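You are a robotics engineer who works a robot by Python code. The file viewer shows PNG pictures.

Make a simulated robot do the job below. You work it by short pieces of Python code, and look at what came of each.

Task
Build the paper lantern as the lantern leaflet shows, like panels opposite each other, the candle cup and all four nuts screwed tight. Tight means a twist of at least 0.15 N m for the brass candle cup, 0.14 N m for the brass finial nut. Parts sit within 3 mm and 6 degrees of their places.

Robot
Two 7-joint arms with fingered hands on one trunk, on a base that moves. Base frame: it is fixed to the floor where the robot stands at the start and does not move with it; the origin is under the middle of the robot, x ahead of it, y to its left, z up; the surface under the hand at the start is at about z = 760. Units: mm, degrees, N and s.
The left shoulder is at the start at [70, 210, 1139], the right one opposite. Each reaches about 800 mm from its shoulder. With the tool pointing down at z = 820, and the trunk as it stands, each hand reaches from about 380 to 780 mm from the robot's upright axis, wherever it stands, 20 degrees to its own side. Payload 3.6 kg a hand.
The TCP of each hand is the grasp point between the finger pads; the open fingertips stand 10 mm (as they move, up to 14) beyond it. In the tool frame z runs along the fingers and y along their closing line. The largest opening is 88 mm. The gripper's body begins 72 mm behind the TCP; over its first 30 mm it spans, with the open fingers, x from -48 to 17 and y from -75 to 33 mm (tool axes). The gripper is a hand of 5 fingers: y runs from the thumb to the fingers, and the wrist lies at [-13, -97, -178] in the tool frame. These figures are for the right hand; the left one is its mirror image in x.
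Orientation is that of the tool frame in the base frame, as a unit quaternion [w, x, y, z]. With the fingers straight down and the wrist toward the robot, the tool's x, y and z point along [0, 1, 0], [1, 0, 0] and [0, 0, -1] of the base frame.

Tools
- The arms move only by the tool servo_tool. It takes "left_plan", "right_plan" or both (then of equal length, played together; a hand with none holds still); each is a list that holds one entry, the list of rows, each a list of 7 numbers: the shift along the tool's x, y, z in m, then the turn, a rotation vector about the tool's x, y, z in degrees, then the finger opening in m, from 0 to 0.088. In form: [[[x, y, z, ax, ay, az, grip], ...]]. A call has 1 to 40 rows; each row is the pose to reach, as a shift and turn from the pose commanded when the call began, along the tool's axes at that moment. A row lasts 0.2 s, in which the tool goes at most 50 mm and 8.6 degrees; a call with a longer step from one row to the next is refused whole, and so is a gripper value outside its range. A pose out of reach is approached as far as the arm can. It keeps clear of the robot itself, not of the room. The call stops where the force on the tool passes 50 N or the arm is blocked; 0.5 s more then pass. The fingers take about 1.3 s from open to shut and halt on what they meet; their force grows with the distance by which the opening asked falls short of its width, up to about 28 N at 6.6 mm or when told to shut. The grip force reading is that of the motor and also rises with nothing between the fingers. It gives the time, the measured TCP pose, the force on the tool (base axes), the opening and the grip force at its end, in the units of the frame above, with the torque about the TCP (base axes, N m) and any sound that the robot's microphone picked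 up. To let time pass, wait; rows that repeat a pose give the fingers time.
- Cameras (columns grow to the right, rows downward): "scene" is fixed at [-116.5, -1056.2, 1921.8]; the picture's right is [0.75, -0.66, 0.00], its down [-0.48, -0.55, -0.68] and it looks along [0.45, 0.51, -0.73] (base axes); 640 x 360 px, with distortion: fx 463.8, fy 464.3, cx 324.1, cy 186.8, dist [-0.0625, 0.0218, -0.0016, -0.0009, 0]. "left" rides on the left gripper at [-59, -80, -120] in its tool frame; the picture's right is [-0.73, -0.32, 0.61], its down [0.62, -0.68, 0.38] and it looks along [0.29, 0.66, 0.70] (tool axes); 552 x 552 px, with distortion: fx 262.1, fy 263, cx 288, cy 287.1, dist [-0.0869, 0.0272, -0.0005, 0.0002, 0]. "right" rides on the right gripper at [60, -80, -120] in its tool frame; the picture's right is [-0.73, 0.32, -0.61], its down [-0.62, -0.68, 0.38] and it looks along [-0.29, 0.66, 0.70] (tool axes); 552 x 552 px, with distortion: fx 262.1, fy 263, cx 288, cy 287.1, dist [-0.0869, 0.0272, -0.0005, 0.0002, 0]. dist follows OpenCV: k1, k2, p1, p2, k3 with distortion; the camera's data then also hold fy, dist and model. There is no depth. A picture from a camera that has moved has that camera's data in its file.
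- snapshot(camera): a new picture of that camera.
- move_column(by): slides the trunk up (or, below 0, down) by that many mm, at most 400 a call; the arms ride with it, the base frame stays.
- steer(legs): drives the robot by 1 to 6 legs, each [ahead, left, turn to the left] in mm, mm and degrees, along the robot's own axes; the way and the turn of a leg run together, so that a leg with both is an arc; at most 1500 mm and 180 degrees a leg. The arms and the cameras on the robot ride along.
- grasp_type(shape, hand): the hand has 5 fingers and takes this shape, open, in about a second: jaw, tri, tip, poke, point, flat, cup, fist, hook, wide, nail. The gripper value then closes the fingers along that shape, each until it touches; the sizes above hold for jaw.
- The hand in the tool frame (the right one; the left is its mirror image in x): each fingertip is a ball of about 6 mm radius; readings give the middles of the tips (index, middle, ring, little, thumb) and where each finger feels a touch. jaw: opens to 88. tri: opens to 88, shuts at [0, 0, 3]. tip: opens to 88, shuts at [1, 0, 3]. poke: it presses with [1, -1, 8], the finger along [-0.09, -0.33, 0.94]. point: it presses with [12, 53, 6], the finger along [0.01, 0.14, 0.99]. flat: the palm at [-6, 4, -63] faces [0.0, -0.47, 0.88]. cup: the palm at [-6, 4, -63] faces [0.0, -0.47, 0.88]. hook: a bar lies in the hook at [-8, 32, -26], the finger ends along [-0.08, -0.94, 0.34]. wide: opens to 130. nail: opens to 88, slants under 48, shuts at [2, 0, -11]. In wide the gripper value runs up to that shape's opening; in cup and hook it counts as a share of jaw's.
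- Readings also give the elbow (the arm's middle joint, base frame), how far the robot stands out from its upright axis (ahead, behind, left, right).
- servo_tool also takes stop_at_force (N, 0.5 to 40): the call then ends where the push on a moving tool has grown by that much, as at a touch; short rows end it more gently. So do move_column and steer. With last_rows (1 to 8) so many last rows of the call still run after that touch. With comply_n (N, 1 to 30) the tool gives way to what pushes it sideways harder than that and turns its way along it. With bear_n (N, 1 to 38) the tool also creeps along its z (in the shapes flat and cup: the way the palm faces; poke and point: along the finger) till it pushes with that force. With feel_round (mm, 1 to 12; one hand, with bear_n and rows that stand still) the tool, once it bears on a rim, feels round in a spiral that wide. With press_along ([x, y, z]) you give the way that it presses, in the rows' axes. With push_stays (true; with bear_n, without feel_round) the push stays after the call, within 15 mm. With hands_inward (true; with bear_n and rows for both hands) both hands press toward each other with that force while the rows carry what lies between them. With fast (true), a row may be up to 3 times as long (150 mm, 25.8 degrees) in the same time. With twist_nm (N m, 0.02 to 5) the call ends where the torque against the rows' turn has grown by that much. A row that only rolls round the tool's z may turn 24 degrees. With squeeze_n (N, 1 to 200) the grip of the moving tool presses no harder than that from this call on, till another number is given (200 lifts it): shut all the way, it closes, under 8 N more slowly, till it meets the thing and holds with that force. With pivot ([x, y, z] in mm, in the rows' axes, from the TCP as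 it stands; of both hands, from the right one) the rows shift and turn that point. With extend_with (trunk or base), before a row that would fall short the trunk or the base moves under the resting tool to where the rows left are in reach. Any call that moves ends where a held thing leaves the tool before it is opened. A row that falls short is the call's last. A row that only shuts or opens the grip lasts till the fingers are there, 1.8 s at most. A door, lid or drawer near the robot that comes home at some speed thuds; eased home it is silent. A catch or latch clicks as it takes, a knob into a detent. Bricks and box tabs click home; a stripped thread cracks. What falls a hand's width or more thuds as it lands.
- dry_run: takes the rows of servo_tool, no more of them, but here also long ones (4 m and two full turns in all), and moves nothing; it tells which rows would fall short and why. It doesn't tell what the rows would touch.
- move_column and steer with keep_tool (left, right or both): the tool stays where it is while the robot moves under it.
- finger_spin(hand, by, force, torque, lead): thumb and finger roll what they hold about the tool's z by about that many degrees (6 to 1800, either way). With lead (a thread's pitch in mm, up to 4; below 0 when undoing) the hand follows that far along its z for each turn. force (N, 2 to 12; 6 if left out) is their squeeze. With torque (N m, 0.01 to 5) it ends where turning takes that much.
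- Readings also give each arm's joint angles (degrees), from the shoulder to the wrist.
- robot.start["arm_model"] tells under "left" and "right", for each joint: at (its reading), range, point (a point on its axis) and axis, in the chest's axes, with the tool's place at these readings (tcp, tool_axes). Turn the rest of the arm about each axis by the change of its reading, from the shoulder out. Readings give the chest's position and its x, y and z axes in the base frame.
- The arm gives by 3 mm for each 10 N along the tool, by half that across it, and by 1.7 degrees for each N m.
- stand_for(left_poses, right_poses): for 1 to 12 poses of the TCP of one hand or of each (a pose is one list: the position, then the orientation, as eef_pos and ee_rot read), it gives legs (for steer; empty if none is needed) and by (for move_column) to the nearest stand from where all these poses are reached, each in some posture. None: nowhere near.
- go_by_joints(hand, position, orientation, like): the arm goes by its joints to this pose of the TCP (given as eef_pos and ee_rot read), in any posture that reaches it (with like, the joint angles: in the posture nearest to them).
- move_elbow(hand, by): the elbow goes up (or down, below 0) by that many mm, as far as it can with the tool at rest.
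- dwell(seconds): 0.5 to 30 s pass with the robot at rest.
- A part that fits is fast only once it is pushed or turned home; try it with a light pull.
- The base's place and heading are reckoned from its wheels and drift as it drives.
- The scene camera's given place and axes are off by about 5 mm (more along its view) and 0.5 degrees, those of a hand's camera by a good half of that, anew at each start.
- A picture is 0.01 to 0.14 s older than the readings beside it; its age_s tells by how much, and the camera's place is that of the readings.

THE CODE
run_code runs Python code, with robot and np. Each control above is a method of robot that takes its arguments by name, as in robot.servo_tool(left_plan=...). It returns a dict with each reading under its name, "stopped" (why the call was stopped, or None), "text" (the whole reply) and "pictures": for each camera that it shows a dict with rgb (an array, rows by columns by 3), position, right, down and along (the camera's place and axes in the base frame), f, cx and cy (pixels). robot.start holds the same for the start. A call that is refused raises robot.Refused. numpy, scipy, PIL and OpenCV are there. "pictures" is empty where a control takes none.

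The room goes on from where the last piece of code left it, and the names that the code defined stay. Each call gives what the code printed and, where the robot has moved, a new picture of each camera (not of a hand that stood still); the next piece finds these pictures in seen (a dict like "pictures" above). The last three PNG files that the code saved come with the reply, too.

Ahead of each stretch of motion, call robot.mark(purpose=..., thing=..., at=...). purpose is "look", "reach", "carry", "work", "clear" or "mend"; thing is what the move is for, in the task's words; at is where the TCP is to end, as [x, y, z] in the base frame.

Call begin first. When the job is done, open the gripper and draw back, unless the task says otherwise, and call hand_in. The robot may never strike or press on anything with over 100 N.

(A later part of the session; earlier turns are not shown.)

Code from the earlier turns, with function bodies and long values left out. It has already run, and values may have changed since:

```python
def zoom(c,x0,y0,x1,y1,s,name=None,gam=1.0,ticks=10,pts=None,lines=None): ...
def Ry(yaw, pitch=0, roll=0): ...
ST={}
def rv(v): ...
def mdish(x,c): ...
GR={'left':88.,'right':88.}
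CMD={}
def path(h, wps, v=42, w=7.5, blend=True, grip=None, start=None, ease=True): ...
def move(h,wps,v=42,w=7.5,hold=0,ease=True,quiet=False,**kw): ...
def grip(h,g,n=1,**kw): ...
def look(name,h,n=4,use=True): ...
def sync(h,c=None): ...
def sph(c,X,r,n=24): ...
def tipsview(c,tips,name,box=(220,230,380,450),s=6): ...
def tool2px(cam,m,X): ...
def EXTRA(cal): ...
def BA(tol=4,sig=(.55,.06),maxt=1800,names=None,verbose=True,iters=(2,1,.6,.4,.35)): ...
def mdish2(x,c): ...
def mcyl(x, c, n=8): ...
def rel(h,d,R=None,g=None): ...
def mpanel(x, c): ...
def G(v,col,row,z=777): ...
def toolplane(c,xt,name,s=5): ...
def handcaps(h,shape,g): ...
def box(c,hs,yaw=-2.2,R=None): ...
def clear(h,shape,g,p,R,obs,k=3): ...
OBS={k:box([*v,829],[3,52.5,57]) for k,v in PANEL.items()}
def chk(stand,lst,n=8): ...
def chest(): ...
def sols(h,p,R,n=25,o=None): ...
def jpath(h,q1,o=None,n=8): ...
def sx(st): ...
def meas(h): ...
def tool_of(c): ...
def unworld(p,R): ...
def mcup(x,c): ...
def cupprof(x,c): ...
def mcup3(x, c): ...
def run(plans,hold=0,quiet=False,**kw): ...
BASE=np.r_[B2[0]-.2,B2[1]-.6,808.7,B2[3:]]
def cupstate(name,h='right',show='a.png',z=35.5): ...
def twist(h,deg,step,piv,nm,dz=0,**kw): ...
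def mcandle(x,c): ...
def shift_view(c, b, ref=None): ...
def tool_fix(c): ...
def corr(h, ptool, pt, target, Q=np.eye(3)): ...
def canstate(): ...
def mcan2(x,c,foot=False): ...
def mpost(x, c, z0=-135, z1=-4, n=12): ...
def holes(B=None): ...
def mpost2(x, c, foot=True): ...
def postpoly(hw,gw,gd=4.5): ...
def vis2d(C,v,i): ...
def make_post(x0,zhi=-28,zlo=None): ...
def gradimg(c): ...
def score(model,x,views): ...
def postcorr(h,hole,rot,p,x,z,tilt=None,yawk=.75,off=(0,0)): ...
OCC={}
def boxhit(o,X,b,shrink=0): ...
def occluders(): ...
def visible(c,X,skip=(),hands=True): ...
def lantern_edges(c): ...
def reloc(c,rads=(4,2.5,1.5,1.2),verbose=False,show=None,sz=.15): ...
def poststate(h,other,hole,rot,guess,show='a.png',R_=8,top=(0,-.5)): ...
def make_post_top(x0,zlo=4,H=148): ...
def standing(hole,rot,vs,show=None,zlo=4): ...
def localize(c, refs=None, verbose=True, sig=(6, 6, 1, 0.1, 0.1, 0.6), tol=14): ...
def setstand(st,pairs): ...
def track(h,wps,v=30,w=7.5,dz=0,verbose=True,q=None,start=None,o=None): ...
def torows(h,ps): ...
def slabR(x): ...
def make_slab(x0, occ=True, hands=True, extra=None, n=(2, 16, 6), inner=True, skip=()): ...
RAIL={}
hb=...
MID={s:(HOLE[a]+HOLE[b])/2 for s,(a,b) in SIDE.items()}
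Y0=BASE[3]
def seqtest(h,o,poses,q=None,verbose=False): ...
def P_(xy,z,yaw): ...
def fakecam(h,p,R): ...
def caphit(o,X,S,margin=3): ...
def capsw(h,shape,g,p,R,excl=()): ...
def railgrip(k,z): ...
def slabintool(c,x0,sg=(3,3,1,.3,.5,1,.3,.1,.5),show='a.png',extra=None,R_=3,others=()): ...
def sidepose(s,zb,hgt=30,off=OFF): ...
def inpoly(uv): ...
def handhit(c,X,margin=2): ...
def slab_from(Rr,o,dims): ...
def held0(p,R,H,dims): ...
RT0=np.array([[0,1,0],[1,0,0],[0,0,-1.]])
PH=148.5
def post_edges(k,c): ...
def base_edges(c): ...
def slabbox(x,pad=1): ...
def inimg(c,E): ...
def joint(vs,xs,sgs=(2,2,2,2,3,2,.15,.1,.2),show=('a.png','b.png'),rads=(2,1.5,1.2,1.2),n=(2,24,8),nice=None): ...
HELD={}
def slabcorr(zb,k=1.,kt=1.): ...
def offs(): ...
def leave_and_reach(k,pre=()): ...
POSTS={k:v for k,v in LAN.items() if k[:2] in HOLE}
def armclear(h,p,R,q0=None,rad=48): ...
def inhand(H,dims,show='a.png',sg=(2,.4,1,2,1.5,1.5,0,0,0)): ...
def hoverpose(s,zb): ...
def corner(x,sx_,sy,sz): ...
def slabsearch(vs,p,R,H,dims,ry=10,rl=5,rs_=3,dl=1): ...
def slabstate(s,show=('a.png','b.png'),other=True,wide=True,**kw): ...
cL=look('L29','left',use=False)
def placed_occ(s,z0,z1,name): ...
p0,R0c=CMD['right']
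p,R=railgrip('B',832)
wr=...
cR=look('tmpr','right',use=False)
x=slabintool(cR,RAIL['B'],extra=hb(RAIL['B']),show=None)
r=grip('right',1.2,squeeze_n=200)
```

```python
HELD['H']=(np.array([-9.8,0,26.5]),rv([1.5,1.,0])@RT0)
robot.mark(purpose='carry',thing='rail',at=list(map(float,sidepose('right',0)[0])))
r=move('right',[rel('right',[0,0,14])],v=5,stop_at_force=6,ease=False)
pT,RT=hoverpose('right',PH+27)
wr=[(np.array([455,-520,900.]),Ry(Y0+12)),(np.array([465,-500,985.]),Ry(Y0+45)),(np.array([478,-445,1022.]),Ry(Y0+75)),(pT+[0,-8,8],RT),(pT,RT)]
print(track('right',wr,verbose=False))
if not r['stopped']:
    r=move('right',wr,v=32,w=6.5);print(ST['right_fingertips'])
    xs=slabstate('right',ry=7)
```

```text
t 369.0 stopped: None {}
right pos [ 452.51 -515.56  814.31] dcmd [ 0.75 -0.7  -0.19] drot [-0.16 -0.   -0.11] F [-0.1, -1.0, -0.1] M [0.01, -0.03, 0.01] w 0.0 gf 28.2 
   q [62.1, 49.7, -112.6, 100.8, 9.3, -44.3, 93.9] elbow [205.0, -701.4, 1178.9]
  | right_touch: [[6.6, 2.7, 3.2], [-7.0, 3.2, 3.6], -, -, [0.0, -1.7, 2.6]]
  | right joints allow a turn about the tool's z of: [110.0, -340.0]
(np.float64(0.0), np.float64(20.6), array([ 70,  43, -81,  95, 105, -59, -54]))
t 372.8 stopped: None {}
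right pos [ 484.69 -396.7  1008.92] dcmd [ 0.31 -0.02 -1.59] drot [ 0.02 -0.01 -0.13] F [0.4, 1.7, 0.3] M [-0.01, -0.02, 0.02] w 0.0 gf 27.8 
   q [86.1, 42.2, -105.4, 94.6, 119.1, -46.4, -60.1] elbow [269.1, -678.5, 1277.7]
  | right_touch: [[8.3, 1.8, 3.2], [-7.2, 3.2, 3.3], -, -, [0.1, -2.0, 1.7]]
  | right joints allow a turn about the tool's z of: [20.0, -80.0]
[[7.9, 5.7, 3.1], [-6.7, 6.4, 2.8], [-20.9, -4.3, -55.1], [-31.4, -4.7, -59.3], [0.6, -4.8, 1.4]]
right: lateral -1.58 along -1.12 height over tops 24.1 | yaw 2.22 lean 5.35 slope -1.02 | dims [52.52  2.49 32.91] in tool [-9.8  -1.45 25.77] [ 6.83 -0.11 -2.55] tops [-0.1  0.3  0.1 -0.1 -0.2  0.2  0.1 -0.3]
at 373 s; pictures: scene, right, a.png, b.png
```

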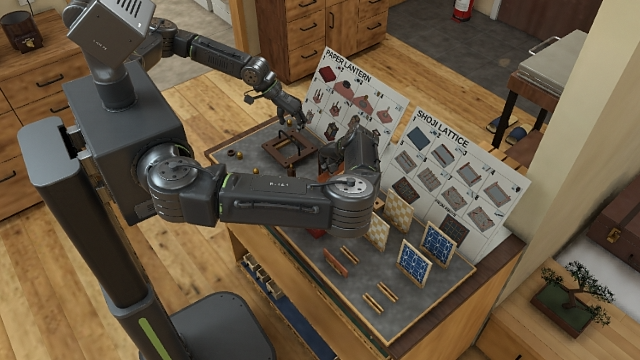

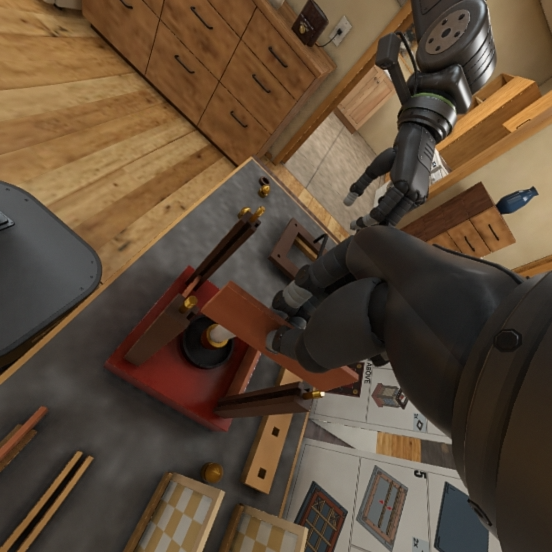

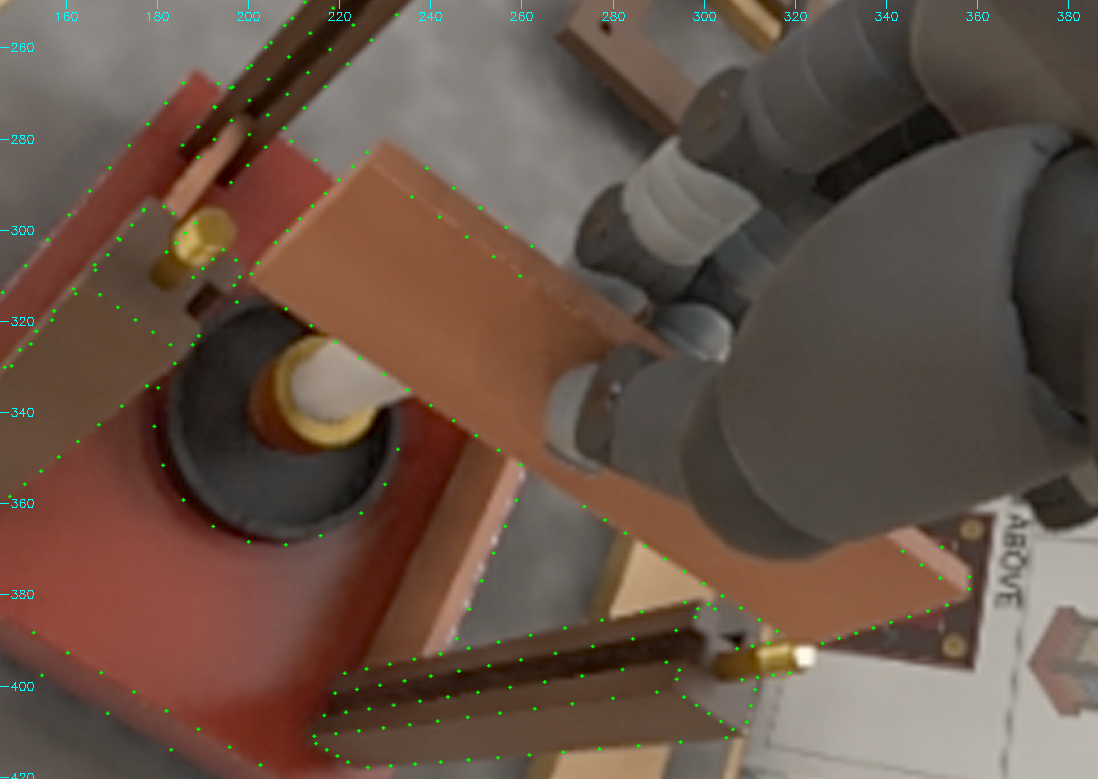

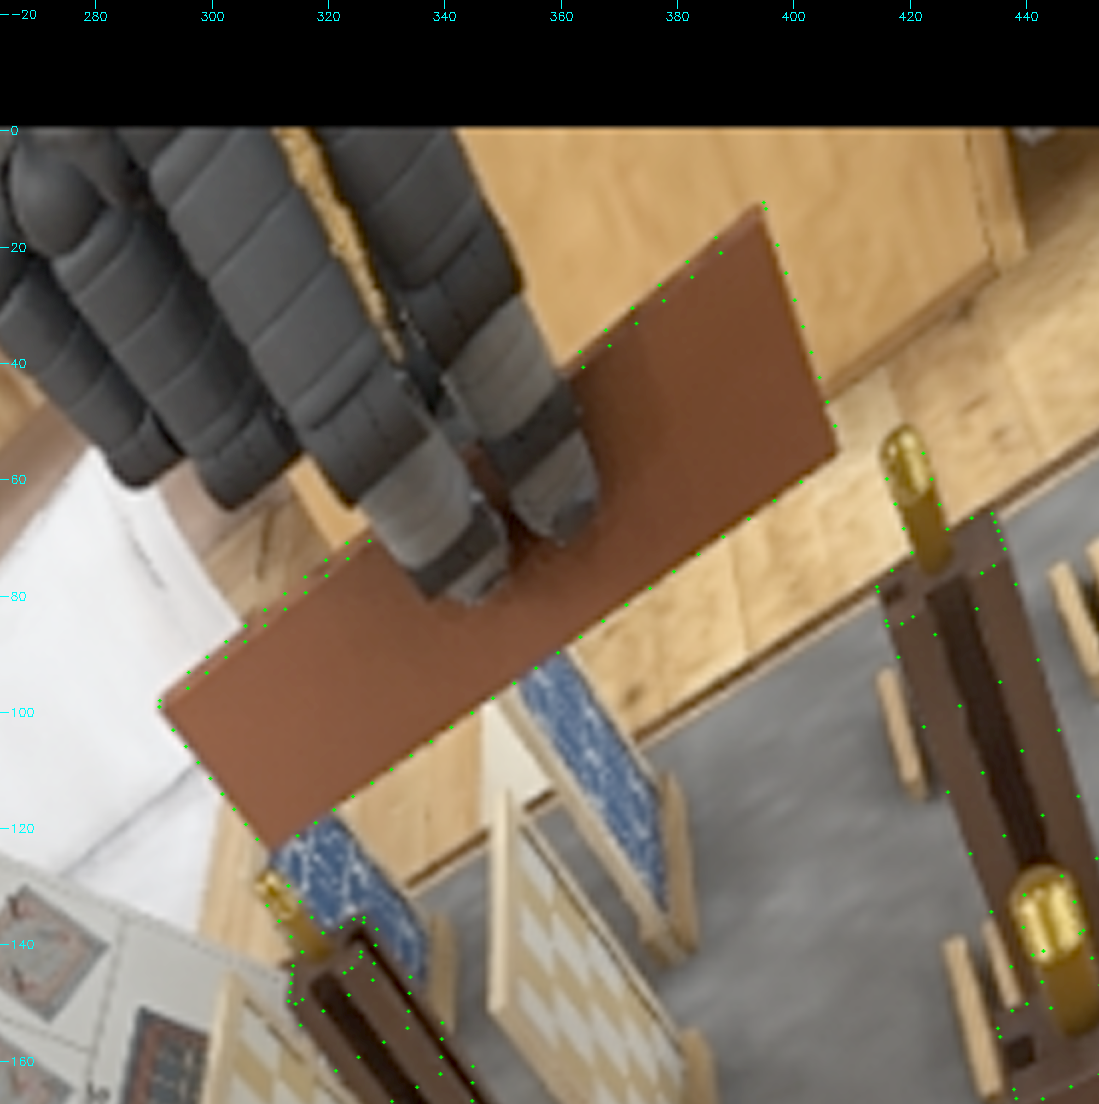

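```python
def lower_to(s,z1,z2,**kw):
    t1=slabcorr(PH+z1);t2=slabcorr(PH+z2);err=(meas('right')[0]-CMD['right'][0])*[.5,.5,0];t1=(t1[0]+err,t1[1]);t2=(t2[0]+err,t2[1])
    r=run({'right':path('right',[t1],v=2.5,w=2,ease=False)+path('right',[t2],v=4.5,start=t1,ease=False)},stop_at_force=2.5);print(ST['right_fingertips'])
    return slabstate(s,**kw)
xs=lower_to('right',24,3.5,ry=7,rl=2.5,rs_=1.5)
```

```text
t 374.9 stopped: None {}
right pos [ 483.4  -399.6   989.92] dcmd [-0.49 -2.48 -0.18] drot [-0.19  0.06 -0.08] F [-0.2, -0.2, -1.0] M [0.01, -0.01, 0.02] w 0.0 gf 28.3 
   q [79.9, 43.7, -101.8, 92.2, 123.2, -44.9, -65.7] elbow [261.5, -679.4, 1253.7]
  | right_touch: [[7.5, 2.4, 3.0], [-8.3, 3.5, 3.3], -, -, [-0.8, -1.9, 2.3]]
  | right joints allow a turn about the tool's z of: [20.0, -80.0]
[[7.9, 5.7, 3.1], [-8.6, 5.9, 3.4], [-20.9, -4.3, -55.1], [-31.4, -4.7, -59.3], [-0.8, -6.5, 1.7]]
right: lateral -0.27 along 0.42 height over tops 4.2 | yaw -1.69 lean -0.95 slope 0.26 | dims [52.48  2.49 33.51] in tool [-9.77 -1.71 26.08] [ 5.79 -0.27 -0.74] tops [ 0.2  0.1 -0.1 -0.   0.1  0.1  0.1 -0.2]
at 375 s; pictures: scene, right, a.png, b.png
```

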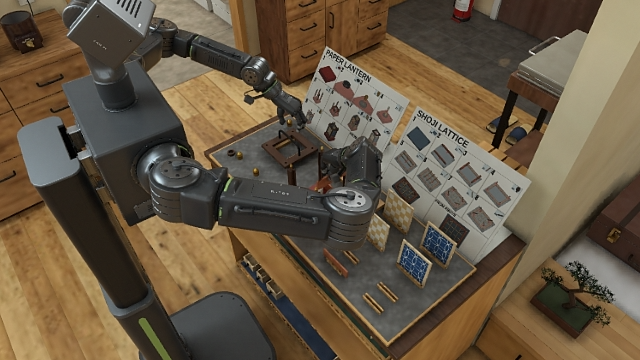

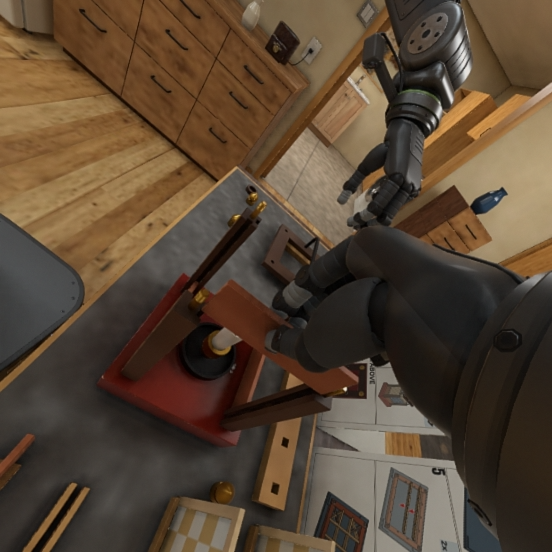

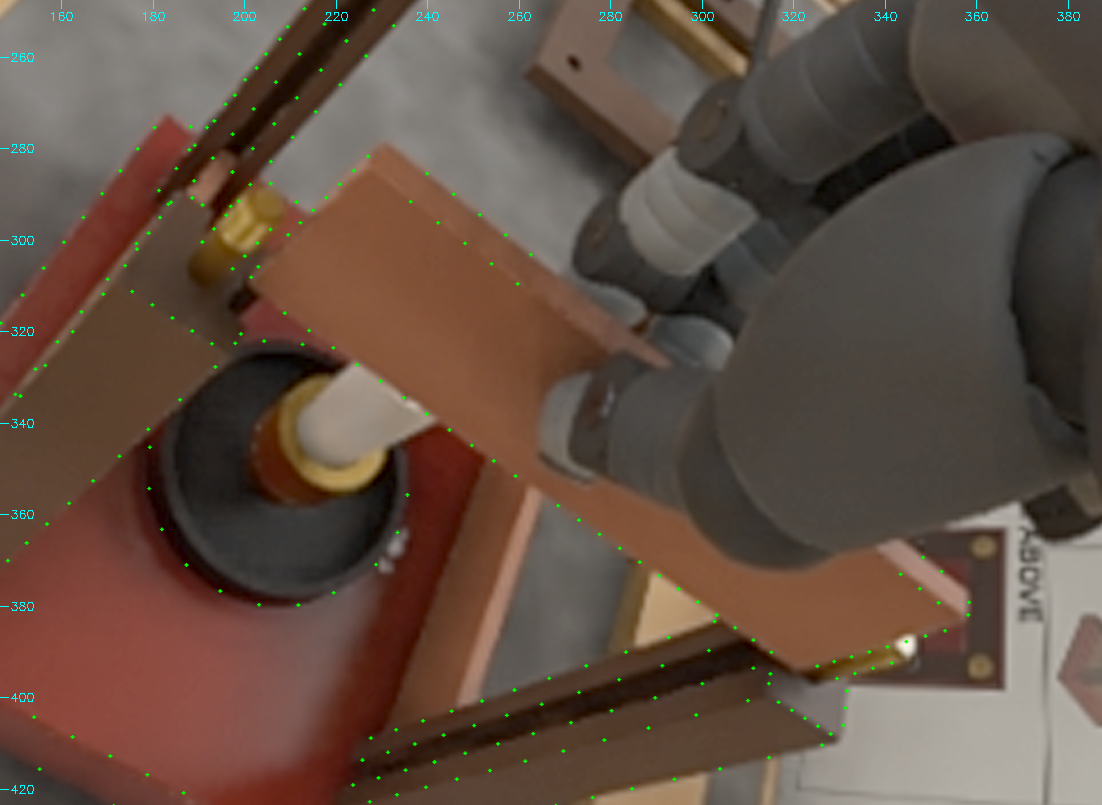

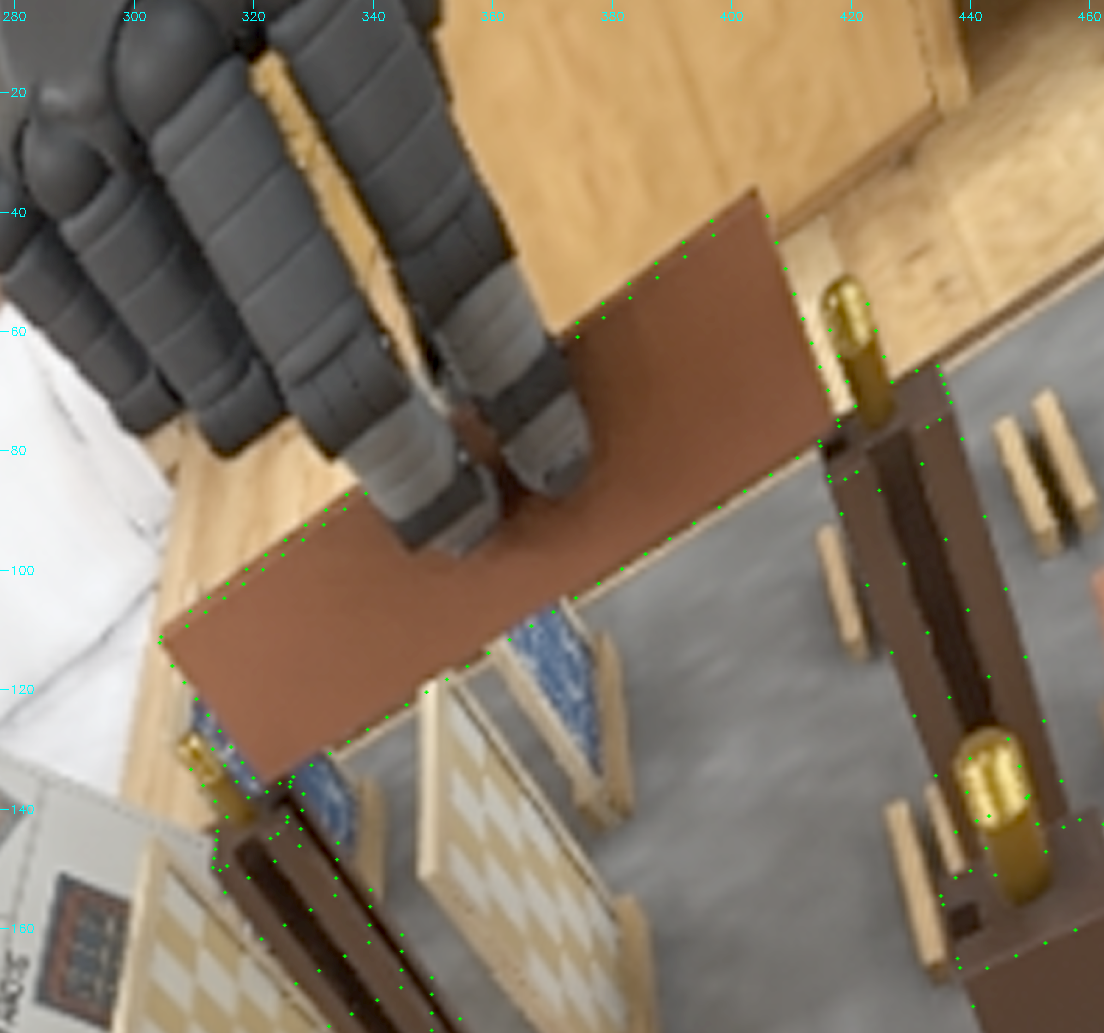

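```python
def tips(): return np.array(ST['right_fingertips'])[[0,1,4]]
def enter(s,tries=3,depth=10,**kw):
    for i in range(tries+1):
        la,al,yw=offs()
        if abs(la)+abs(yw)*.9<.75 and abs(al)<.8: break
        if i==tries: print('not aligned');return False
        t=slabcorr(PH+2.8,kt=.8);f0=tips()
        r=move('right',[t],v=2,w=2,ease=False,stop_at_force=2.5)
        same=np.abs(tips()-f0).max()<.3
        if not same: print('tips moved',tips().tolist())
        slabstate(s,wide=not same,ry=7,rl=2.5,rs_=1.5,**kw)
    p0,R0c=CMD['right'];d=-HELD['Rg']@[la,al,0]*.7;h=HELD['x'][2]-BASE[2]-PH;n=int((h+depth-3)/1.3)
    r=run({'right':[(p0+d+[0,0,-1.3*i],R0c,GR['right']) for i in range(1,n+1)]},stop_at_force=2);print(tips().tolist())
    slabstate(s,wide=False,**kw);return not r['stopped']
ok=enter('right')
```

```text
t 375.6 stopped: None {}
right pos [ 484.5  -398.39  988.12] dcmd [ 0.23 -1.6  -0.52] drot [ 0.21 -0.09 -0.18] F [0.8, -0.3, -0.1] M [0.03, 0.05, 0.0] w 0.0 gf 28.3 
   q [79.6, 43.1, -101.5, 91.5, 123.1, -45.9, -67.2] elbow [263.6, -680.9, 1251.5]
  | right_touch: [[8.0, 2.1, 3.3], [-7.3, 2.6, 3.3], -, -, [0.2, -3.2, 2.1]]
  | right joints allow a turn about the tool's z of: [30.0, -80.0]
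right: lateral -0.01 along -0.11 height over tops 3.3 | yaw 0.06 lean 0.47 slope -0.31 | dims [52.36  2.45 32.87] in tool [-9.86 -1.91 25.73] [ 6.85 -0.35 -0.88] tops [ 0.1  0.4  0.   0.2 -0.   0.3  0.2 -0.2]
t 377.4 stopped: None {}
right pos [ 482.7  -397.4   979.32] dcmd [-1.49 -0.61 -0.22] drot [-0.02 -0.09  0.05] F [-0.4, 0.0, 0.6] M [-0.01, -0.01, 0.01] w 0.0 gf 27.5 
   q [78.6, 42.7, -101.5, 91.0, 122.6, -45.4, -67.7] elbow [263.4, -680.3, 1246.7]
  | right_touch: [[8.4, 1.7, 3.2], [-7.3, 2.3, 3.4], -, -, [-1.1, -2.9, 2.2]]
  | right joints allow a turn about the tool's z of: [20.0, -80.0]
[[7.9, 5.7, 3.1], [-8.6, 5.9, 3.4], [-0.8, -6.5, 1.7]]
right: lateral 0.09 along 0.87 height over tops -5.4 | yaw 0.32 lean 0.57 slope -0.26 | dims [52.52  2.46 32.98] in tool [-9.99 -1.96 25.82] [ 6.87 -0.11 -1.26] tops [ 0.1  0.2 -0.3  0.1 -0.1  0.1  0.4  0.6]
at 377 s; pictures: scene, right, a.png, b.png
```

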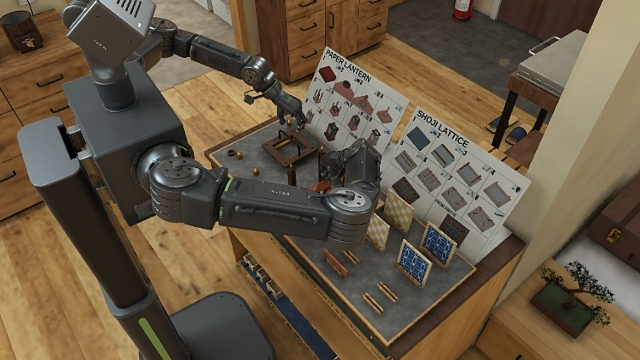

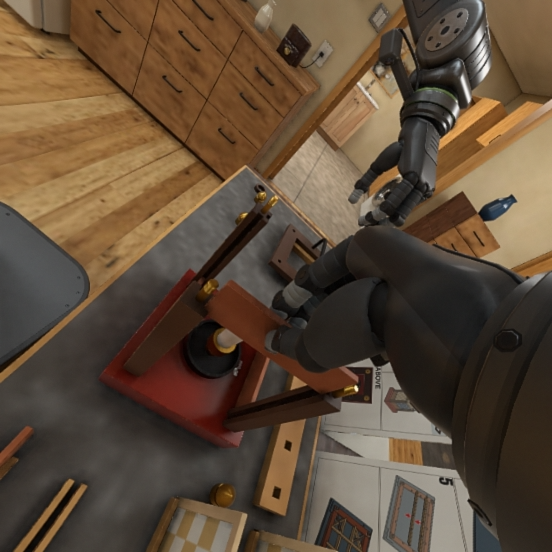

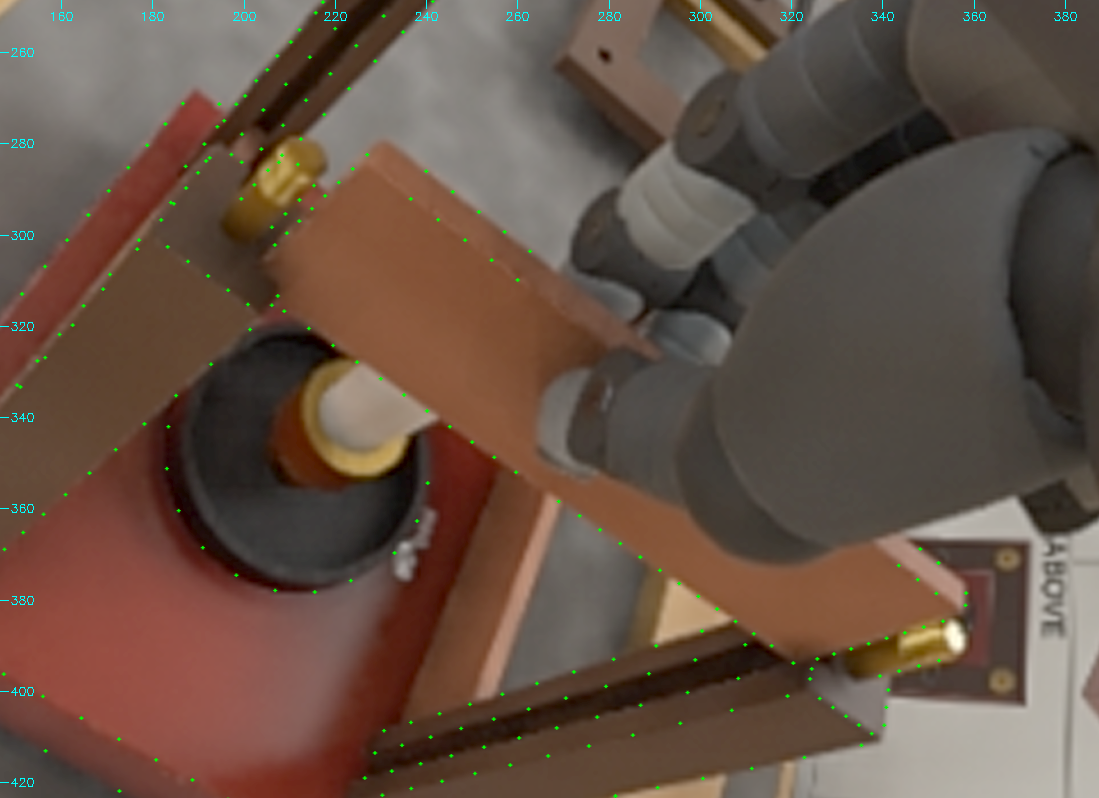

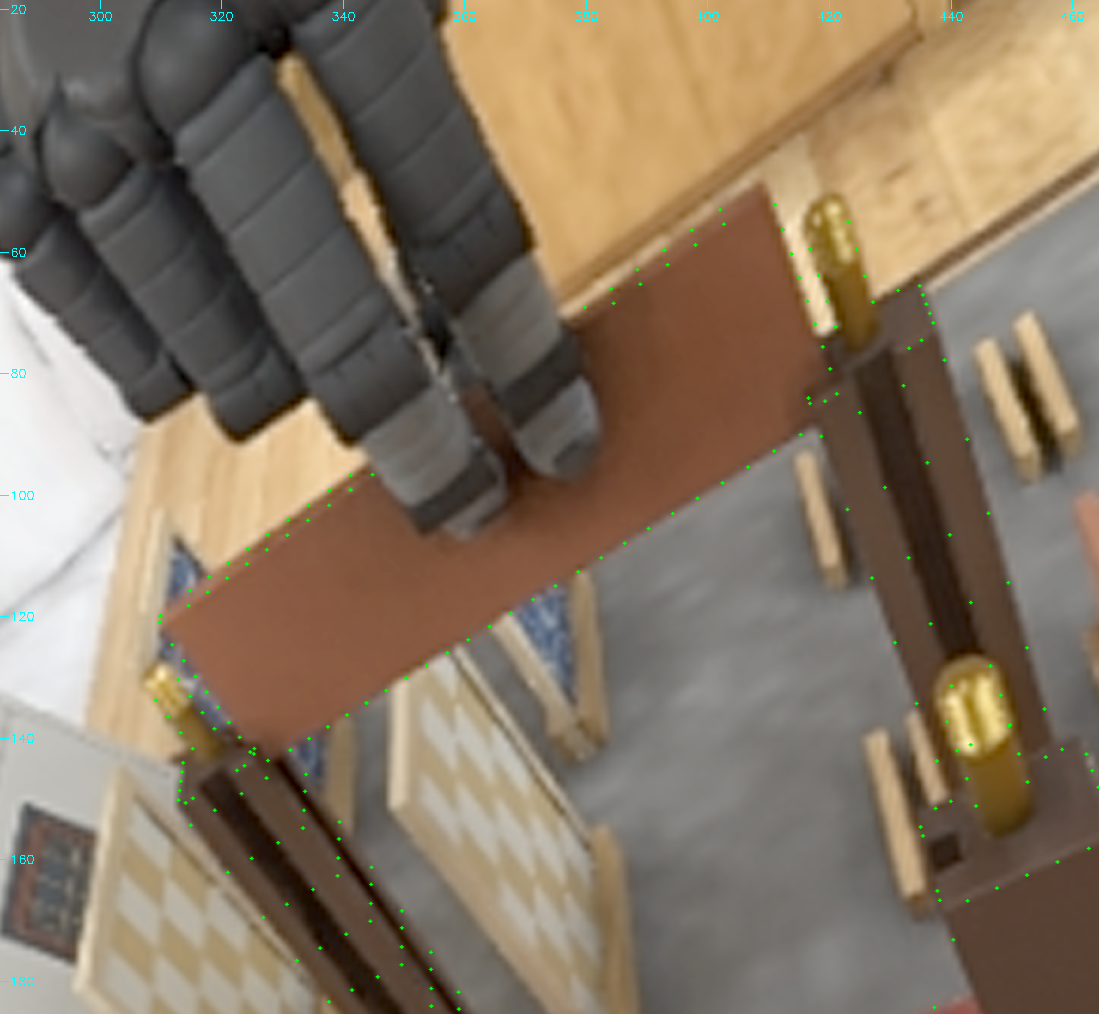

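```python
def slide(dz,shift=(0,0),slow=10):
    r=move('right',[rel('right',[*shift,-8]),rel('right',[*shift,-dz+slow/2])],v=5,ease=False,stop_at_force=3)
    if not r['stopped'] and slow: r=move('right',[rel('right',[0,0,-slow])],v=1.7,ease=False,stop_at_force=3)
    return r
r=slide(143.1,(.7,0))
print(meas('right')[0][2]-BASE[2]-25.8)
```

```text
t 383.5 stopped: None {}
right pos [ 483.91 -396.38  841.52] dcmd [-0.98  0.4   0.08] drot [-0.02 -0.21  0.04] F [0.5, -0.6, -0.6] M [0.0, -0.03, 0.0] w 0.0 gf 27.6 
   q [61.1, 32.8, -98.8, 69.7, 125.9, -42.2, -86.6] elbow [269.4, -632.8, 1164.1]
  | right_touch: [[5.9, 1.9, 3.5], [-7.4, 2.4, 2.4], -, -, [-0.5, -2.9, 2.3]]
  | right joints allow a turn about the tool's z of: [40.0, -60.0]
t 385.1 stopped: stopped in row 6 (right hand): the force on the tool changed by as much as was asked; the commanded pose now lies on the row's line, as far along as the tool got {}
right pos [ 482.81 -396.58  836.72] dcmd [-2.08  0.2   0.  ] drot [-0.02 -0.09  0.05] F [0.3, -0.6, 0.9] M [0.06, 0.02, -0.01] w 0.0 gf 27.7 
   q [60.2, 32.2, -98.2, 68.4, 125.8, -42.5, -87.4] elbow [268.3, -631.7, 1162.8]
  | right_touch: [[7.1, 1.4, 2.9], [-8.2, 2.1, 3.4], -, -, [0.0, -2.5, 1.8]]
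  | right joints allow a turn about the tool's z of: [30.0, -50.0]
  | stopped in row 6 (right hand): the force on the tool changed by as much as was asked; the commanded pose now lies on the row's line, as far along as the tool got
2.2236515180338294
at 385 s; pictures: scene, right
```

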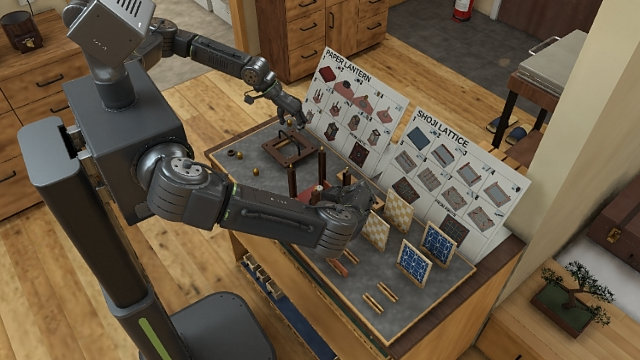

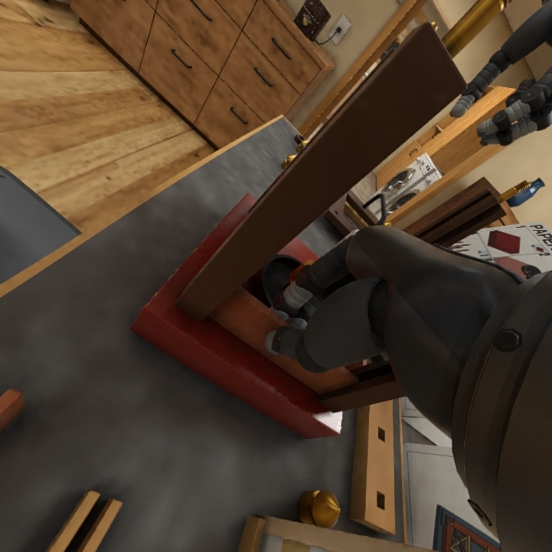

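```python
placed_occ('right',0,33,'r_right')
p0,R0c=CMD['right'];p,R=railgrip('A',832)
wr=[(p0+[0,-6,55],R0c,14),(p0+[-2,-60,85],R0c,16),(np.array([450,-505,925.]),Ry(Y0+60,3),18),(p+[8,0,70],Ry(Y0+15),20),(p+[0,0,30],R,20),(p,R,20)]
st=(p0+[0,0,20],R0c)
print(track('right',wr,verbose=False),min(clear('right','tri',g_,pp,RR,{**POSTS,**OBS},1)[0] for pp,RR,g_ in path('right',wr,v=8,start=st)))
robot.mark(purpose='clear',thing='rail',at=list(map(float,wr[1][0])))
r=grip('right',13,squeeze_n=200)
r=move('right',[rel('right',[0,0,20])],v=10,ease=False,stop_at_force=4)
if not r['stopped']:
    robot.mark(purpose='reach',thing='rail',at=list(map(float,railgrip('A',802)[0])))
    r=move('right',wr,v=22,w=7)
    cR=look('R31','right');cL=look('L30','left',use=False)
    x=slabintool(cR,RAIL['A'],extra=hb(RAIL['A']))
    zoom(cL,270,40,530,330,4,'b.png',1.5,20)
```

```text
(np.float64(0.0), np.float64(21.0), array([ 14,  54, -56, 111,   8, -52,  62])) (11.8, 'FR', 'f3')
t 386.9 stopped: None {}
right pos [ 483.91 -396.18  835.92] dcmd [-0.98  0.6  -0.8 ] drot [-0.02 -0.21  0.04] F [0.0, -0.4, 0.1] M [0.02, 0.01, -0.03] w 13.2 gf 0.0 
   q [60.1, 32.0, -98.0, 68.0, 125.9, -42.8, -87.6] elbow [269.9, -627.6, 1160.4]
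  | left_mean force: [0.08, -0.11, -0.15]
  | right_mean force: [0.03, -0.25, 0.07]
  | right joints allow a turn about the tool's z of: [30.0, -50.0]
t 388.1 stopped: None {}
right pos [ 485.11 -395.38  855.82] dcmd [ 0.22  1.41 -0.9 ] drot [-0.02 -0.21  0.04] F [-0.4, 0.4, -0.5] M [0.0, -0.02, 0.03] w 13.2 gf 0.1 
   q [62.5, 34.1, -98.5, 72.6, 124.3, -42.4, -83.7] elbow [267.9, -637.1, 1168.9]
  | right joints allow a turn about the tool's z of: [30.0, -60.0]
t 392.7 stopped: None {}
right pos [ 396.4 -514.6  832.8] dcmd [-0.46 -1.33  0.8 ] drot [ 0.09  0.07 -0.03] F [0.2, 0.7, -0.7] M [0.0, 0.0, -0.01] w 18.8 gf 0.1 
   q [42.7, 58.4, -92.7, 112.1, 4.5, -50.3, 84.3] elbow [145.1, -725.2, 1164.2]
  | right joints allow a turn about the tool's z of: [40.0, -60.0]
fit [ 396.45 -524.34  774.44    0.11   -0.58   -2.25   52.8     2.42   32.89] sd [0.52 0.34 0.95 0.29 0.38 0.32 0.3  0.06 0.4 ] med res 0.08 n 22 / 25
top in tool [-8.94  0.74 24.88] yaw rel -0.01
at 393 s; pictures: scene, right, a.png, b.png
```

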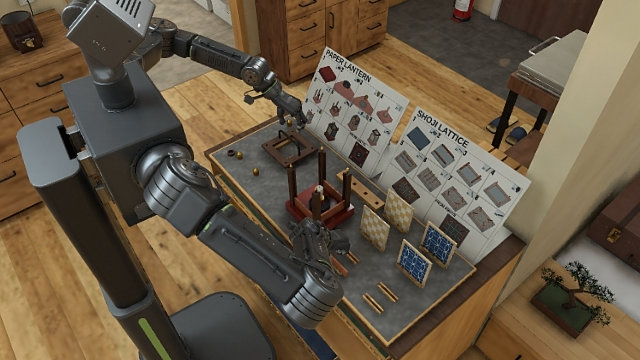

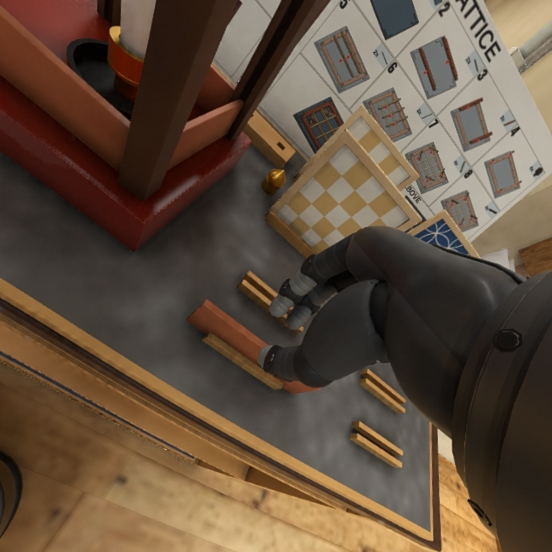

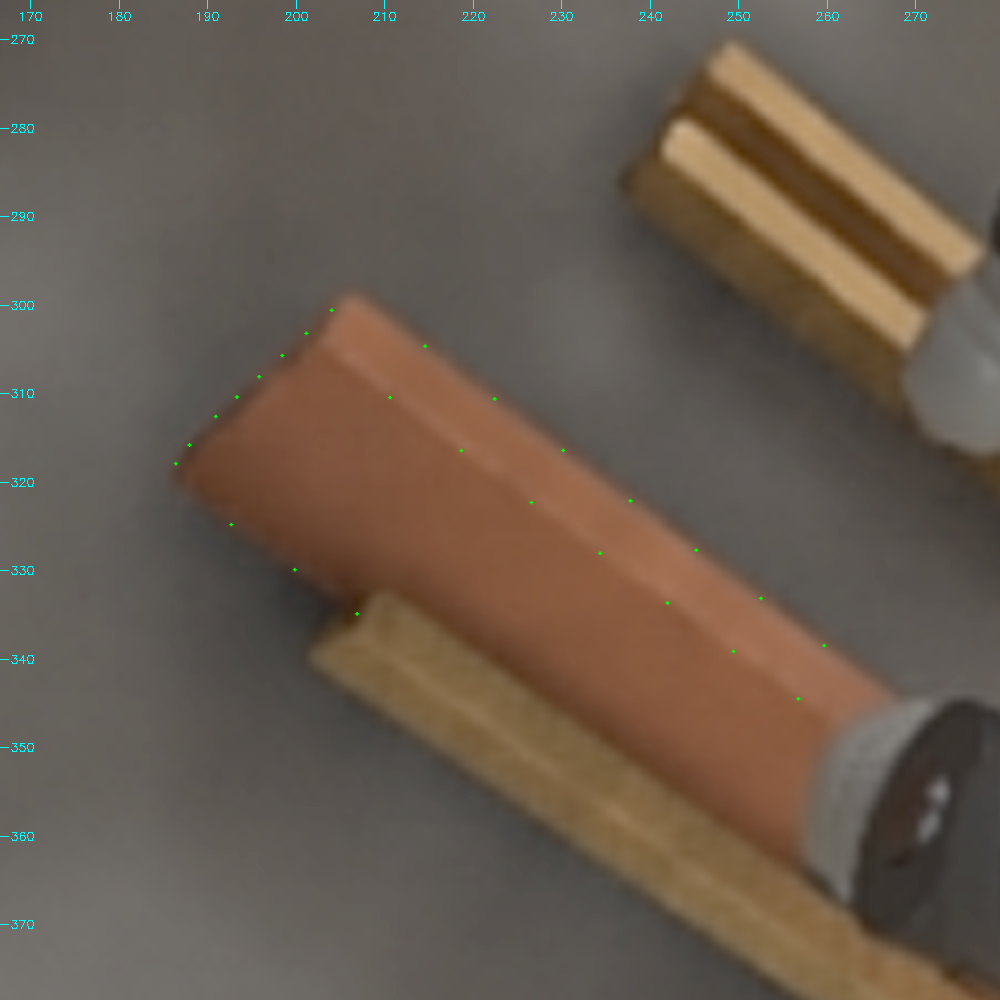

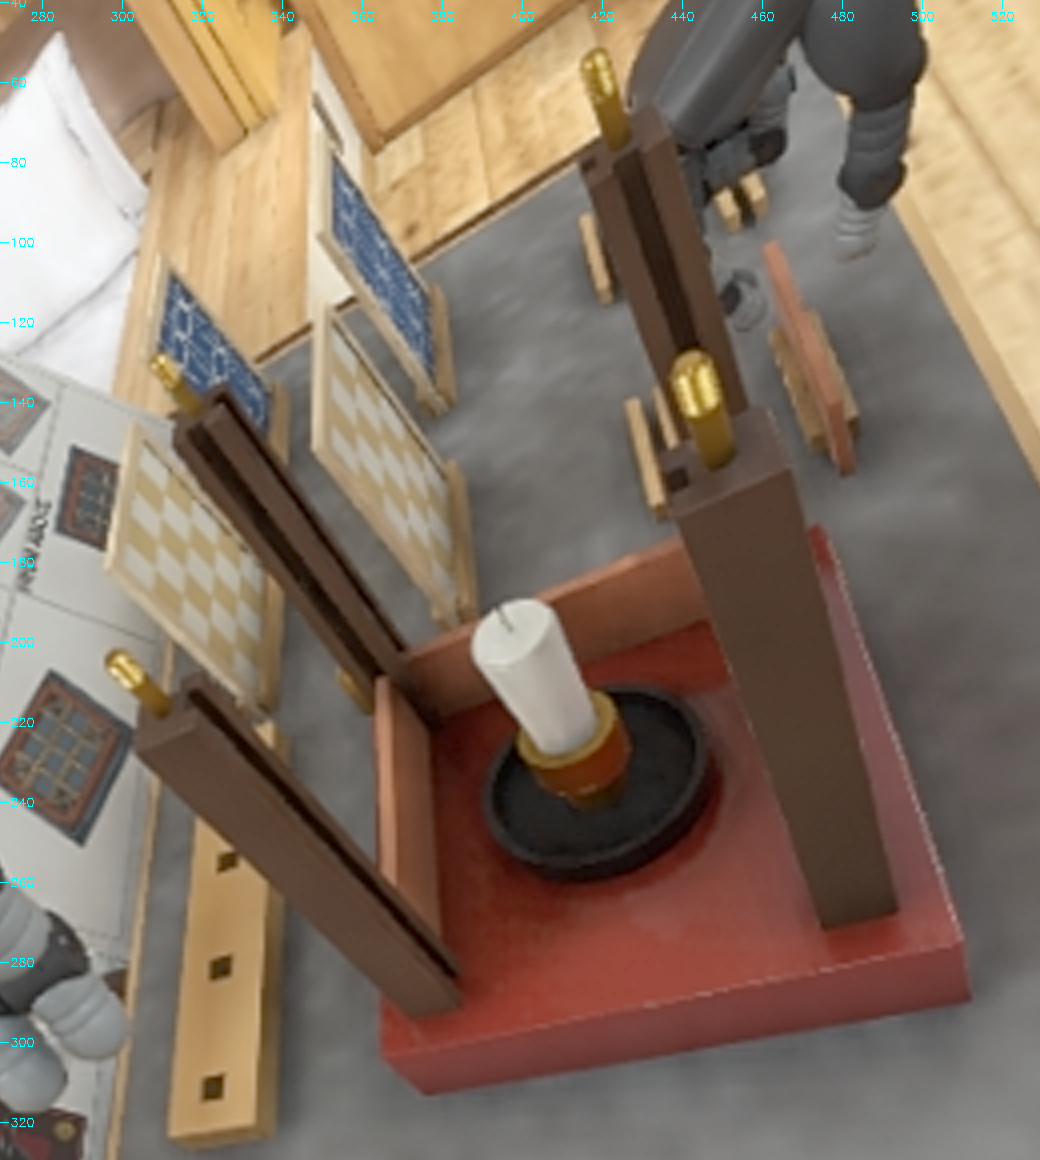

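```python
RAIL['A']=x
r=move('right',[rel('right',[.2,1.2,-30.5],g=16)],v=10,stop_at_force=4)
cR=look('tmpr','right',use=False);x=slabintool(cR,RAIL['A'],extra=hb(RAIL['A']),show=None)
pp,RR=tool_of(cR);tp=RR.T@(x[:3]-pp);print(tp)
if not r['stopped'] and abs(tp[1])<2.5:
    r=grip('right',0,squeeze_n=14)
    HELD['H']=(np.array([tp[0],-.5,tp[2]+.5]),rv([2.5,.5,0])@RT0)
    robot.mark(purpose='carry',thing='rail',at=list(map(float,sidepose('left',15)[0])))
    r=move('right',[rel('right',[0,0,14])],v=5,stop_at_force=6,ease=False)
    pT,RT=hoverpose('left',PH+27)
    wr=[(np.array([402,-518,900.]),Ry(Y0+12)),(np.array([425,-490,995.]),Ry(Y0+45)),(np.array([465,-400,1030.]),Ry(Y0+78)),(pT+[0,-12,10],RT),(pT,RT)]
    print(track('right',wr,verbose=False))
    if not r['stopped']:
        r=move('right',wr,v=32,w=6.5);print(ST['right_fingertips'])
        xs=slabstate('left',ry=9)
```

```text
t 394.6 stopped: None {}
right pos [ 396.1  -512.99  803.3 ] dcmd [-0.96 -0.93  1.8 ] drot [0.01 0.15 0.13] F [-0.1, -0.5, 0.2] M [-0.06, 0.0, -0.01] w 15.7 gf 0.0 
   q [39.7, 55.1, -92.3, 106.1, 1.2, -47.6, 86.1] elbow [145.3, -711.5, 1145.1]
  | right joints allow a turn about the tool's z of: [40.0, -330.0]
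fit [ 396.67 -523.83  774.42    0.12   -0.58   -2.2    52.8     2.41   32.88] sd [0.6  0.34 0.93 0.24 0.4  0.38 0.3  0.06 0.37] med res 0.09 n 22 / 23
top in tool [-10.89  -0.7   -4.34] yaw rel -0.12
[-10.79  -0.24  28.53]
t 395.9 stopped: None {}
right pos [ 395.8 -513.3  802.9] dcmd [-1.26 -1.23  1.4 ] drot [-0.07  0.08  0.13] F [0.3, -1.1, 0.0] M [-0.01, -0.04, 0.03] w 2.7 gf 13.7 
   q [39.6, 55.2, -92.3, 106.1, 1.1, -47.6, 86.2] elbow [145.3, -711.5, 1145.1]
  | left_mean force: [0.2, 0.11, 0.16]
  | right_mean force: [0.05, 0.1, 0.27]
  | right_touch: [[7.5, 2.7, 3.4], [-8.5, 2.6, 2.6], -, -, [0.0, -3.4, 1.2]]
  | right joints allow a turn about the tool's z of: [40.0, -330.0]
t 397.0 stopped: None {}
right pos [ 396.8  -512.09  814.3 ] dcmd [-0.27 -0.03 -1.2 ] drot [0.01 0.15 0.13] F [0.9, 0.7, 0.3] M [-0.02, 0.0, -0.01] w 0.6 gf 13.8 
   q [40.5, 56.6, -91.9, 108.7, 2.6, -48.8, 85.1] elbow [144.0, -717.3, 1156.5]
  | right_touch: [[7.1, 2.3, 3.3], [-6.9, 1.7, 3.5], -, -, [0.1, -3.2, 2.4]]
  | right joints allow a turn about the tool's z of: [40.0, -60.0]
(np.float64(0.0), np.float64(22.5), array([ 70,  27, -83,  91,  96, -55, -41]))
t 401.4 stopped: None {}
right pos [ 489.01 -281.99 1013.64] dcmd [ 0.84 -1.27  0.5 ] drot [ 0.15 -0.15 -0.02] F [1.2, 0.7, -0.7] M [0.0, 0.03, -0.03] w 0.2 gf 14.0 
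   q [79.1, 27.7, -95.7, 91.8, 105.0, -46.6, -42.1] elbow [311.3, -614.9, 1244.1]
  | right_touch: [[7.0, 2.0, 3.3], [-6.1, 1.4, 3.0], -, -, [0.1, -4.6, 2.4]]
  | right joints allow a turn about the tool's z of: [20.0, -70.0]
[[7.1, 5.4, 3.4], [-5.0, 4.5, 2.8], [-22.7, -3.9, -55.1], [-30.4, -5.8, -59.6], [0.9, -7.7, 2.3]]
left: lateral -2.87 along 0.46 height over tops 25.1 | yaw -2.58 lean 1.92 slope 2.51 | dims [52.33  2.37 33.09] in tool [-8.08 -2.35 29.86] [4.58 3.13 2.41] tops [ 0.1 -0.1  0.1 -0.3  0.   0.1  0.3 -0.1]
at 401 s; pictures: scene, right, a.png, b.png
```

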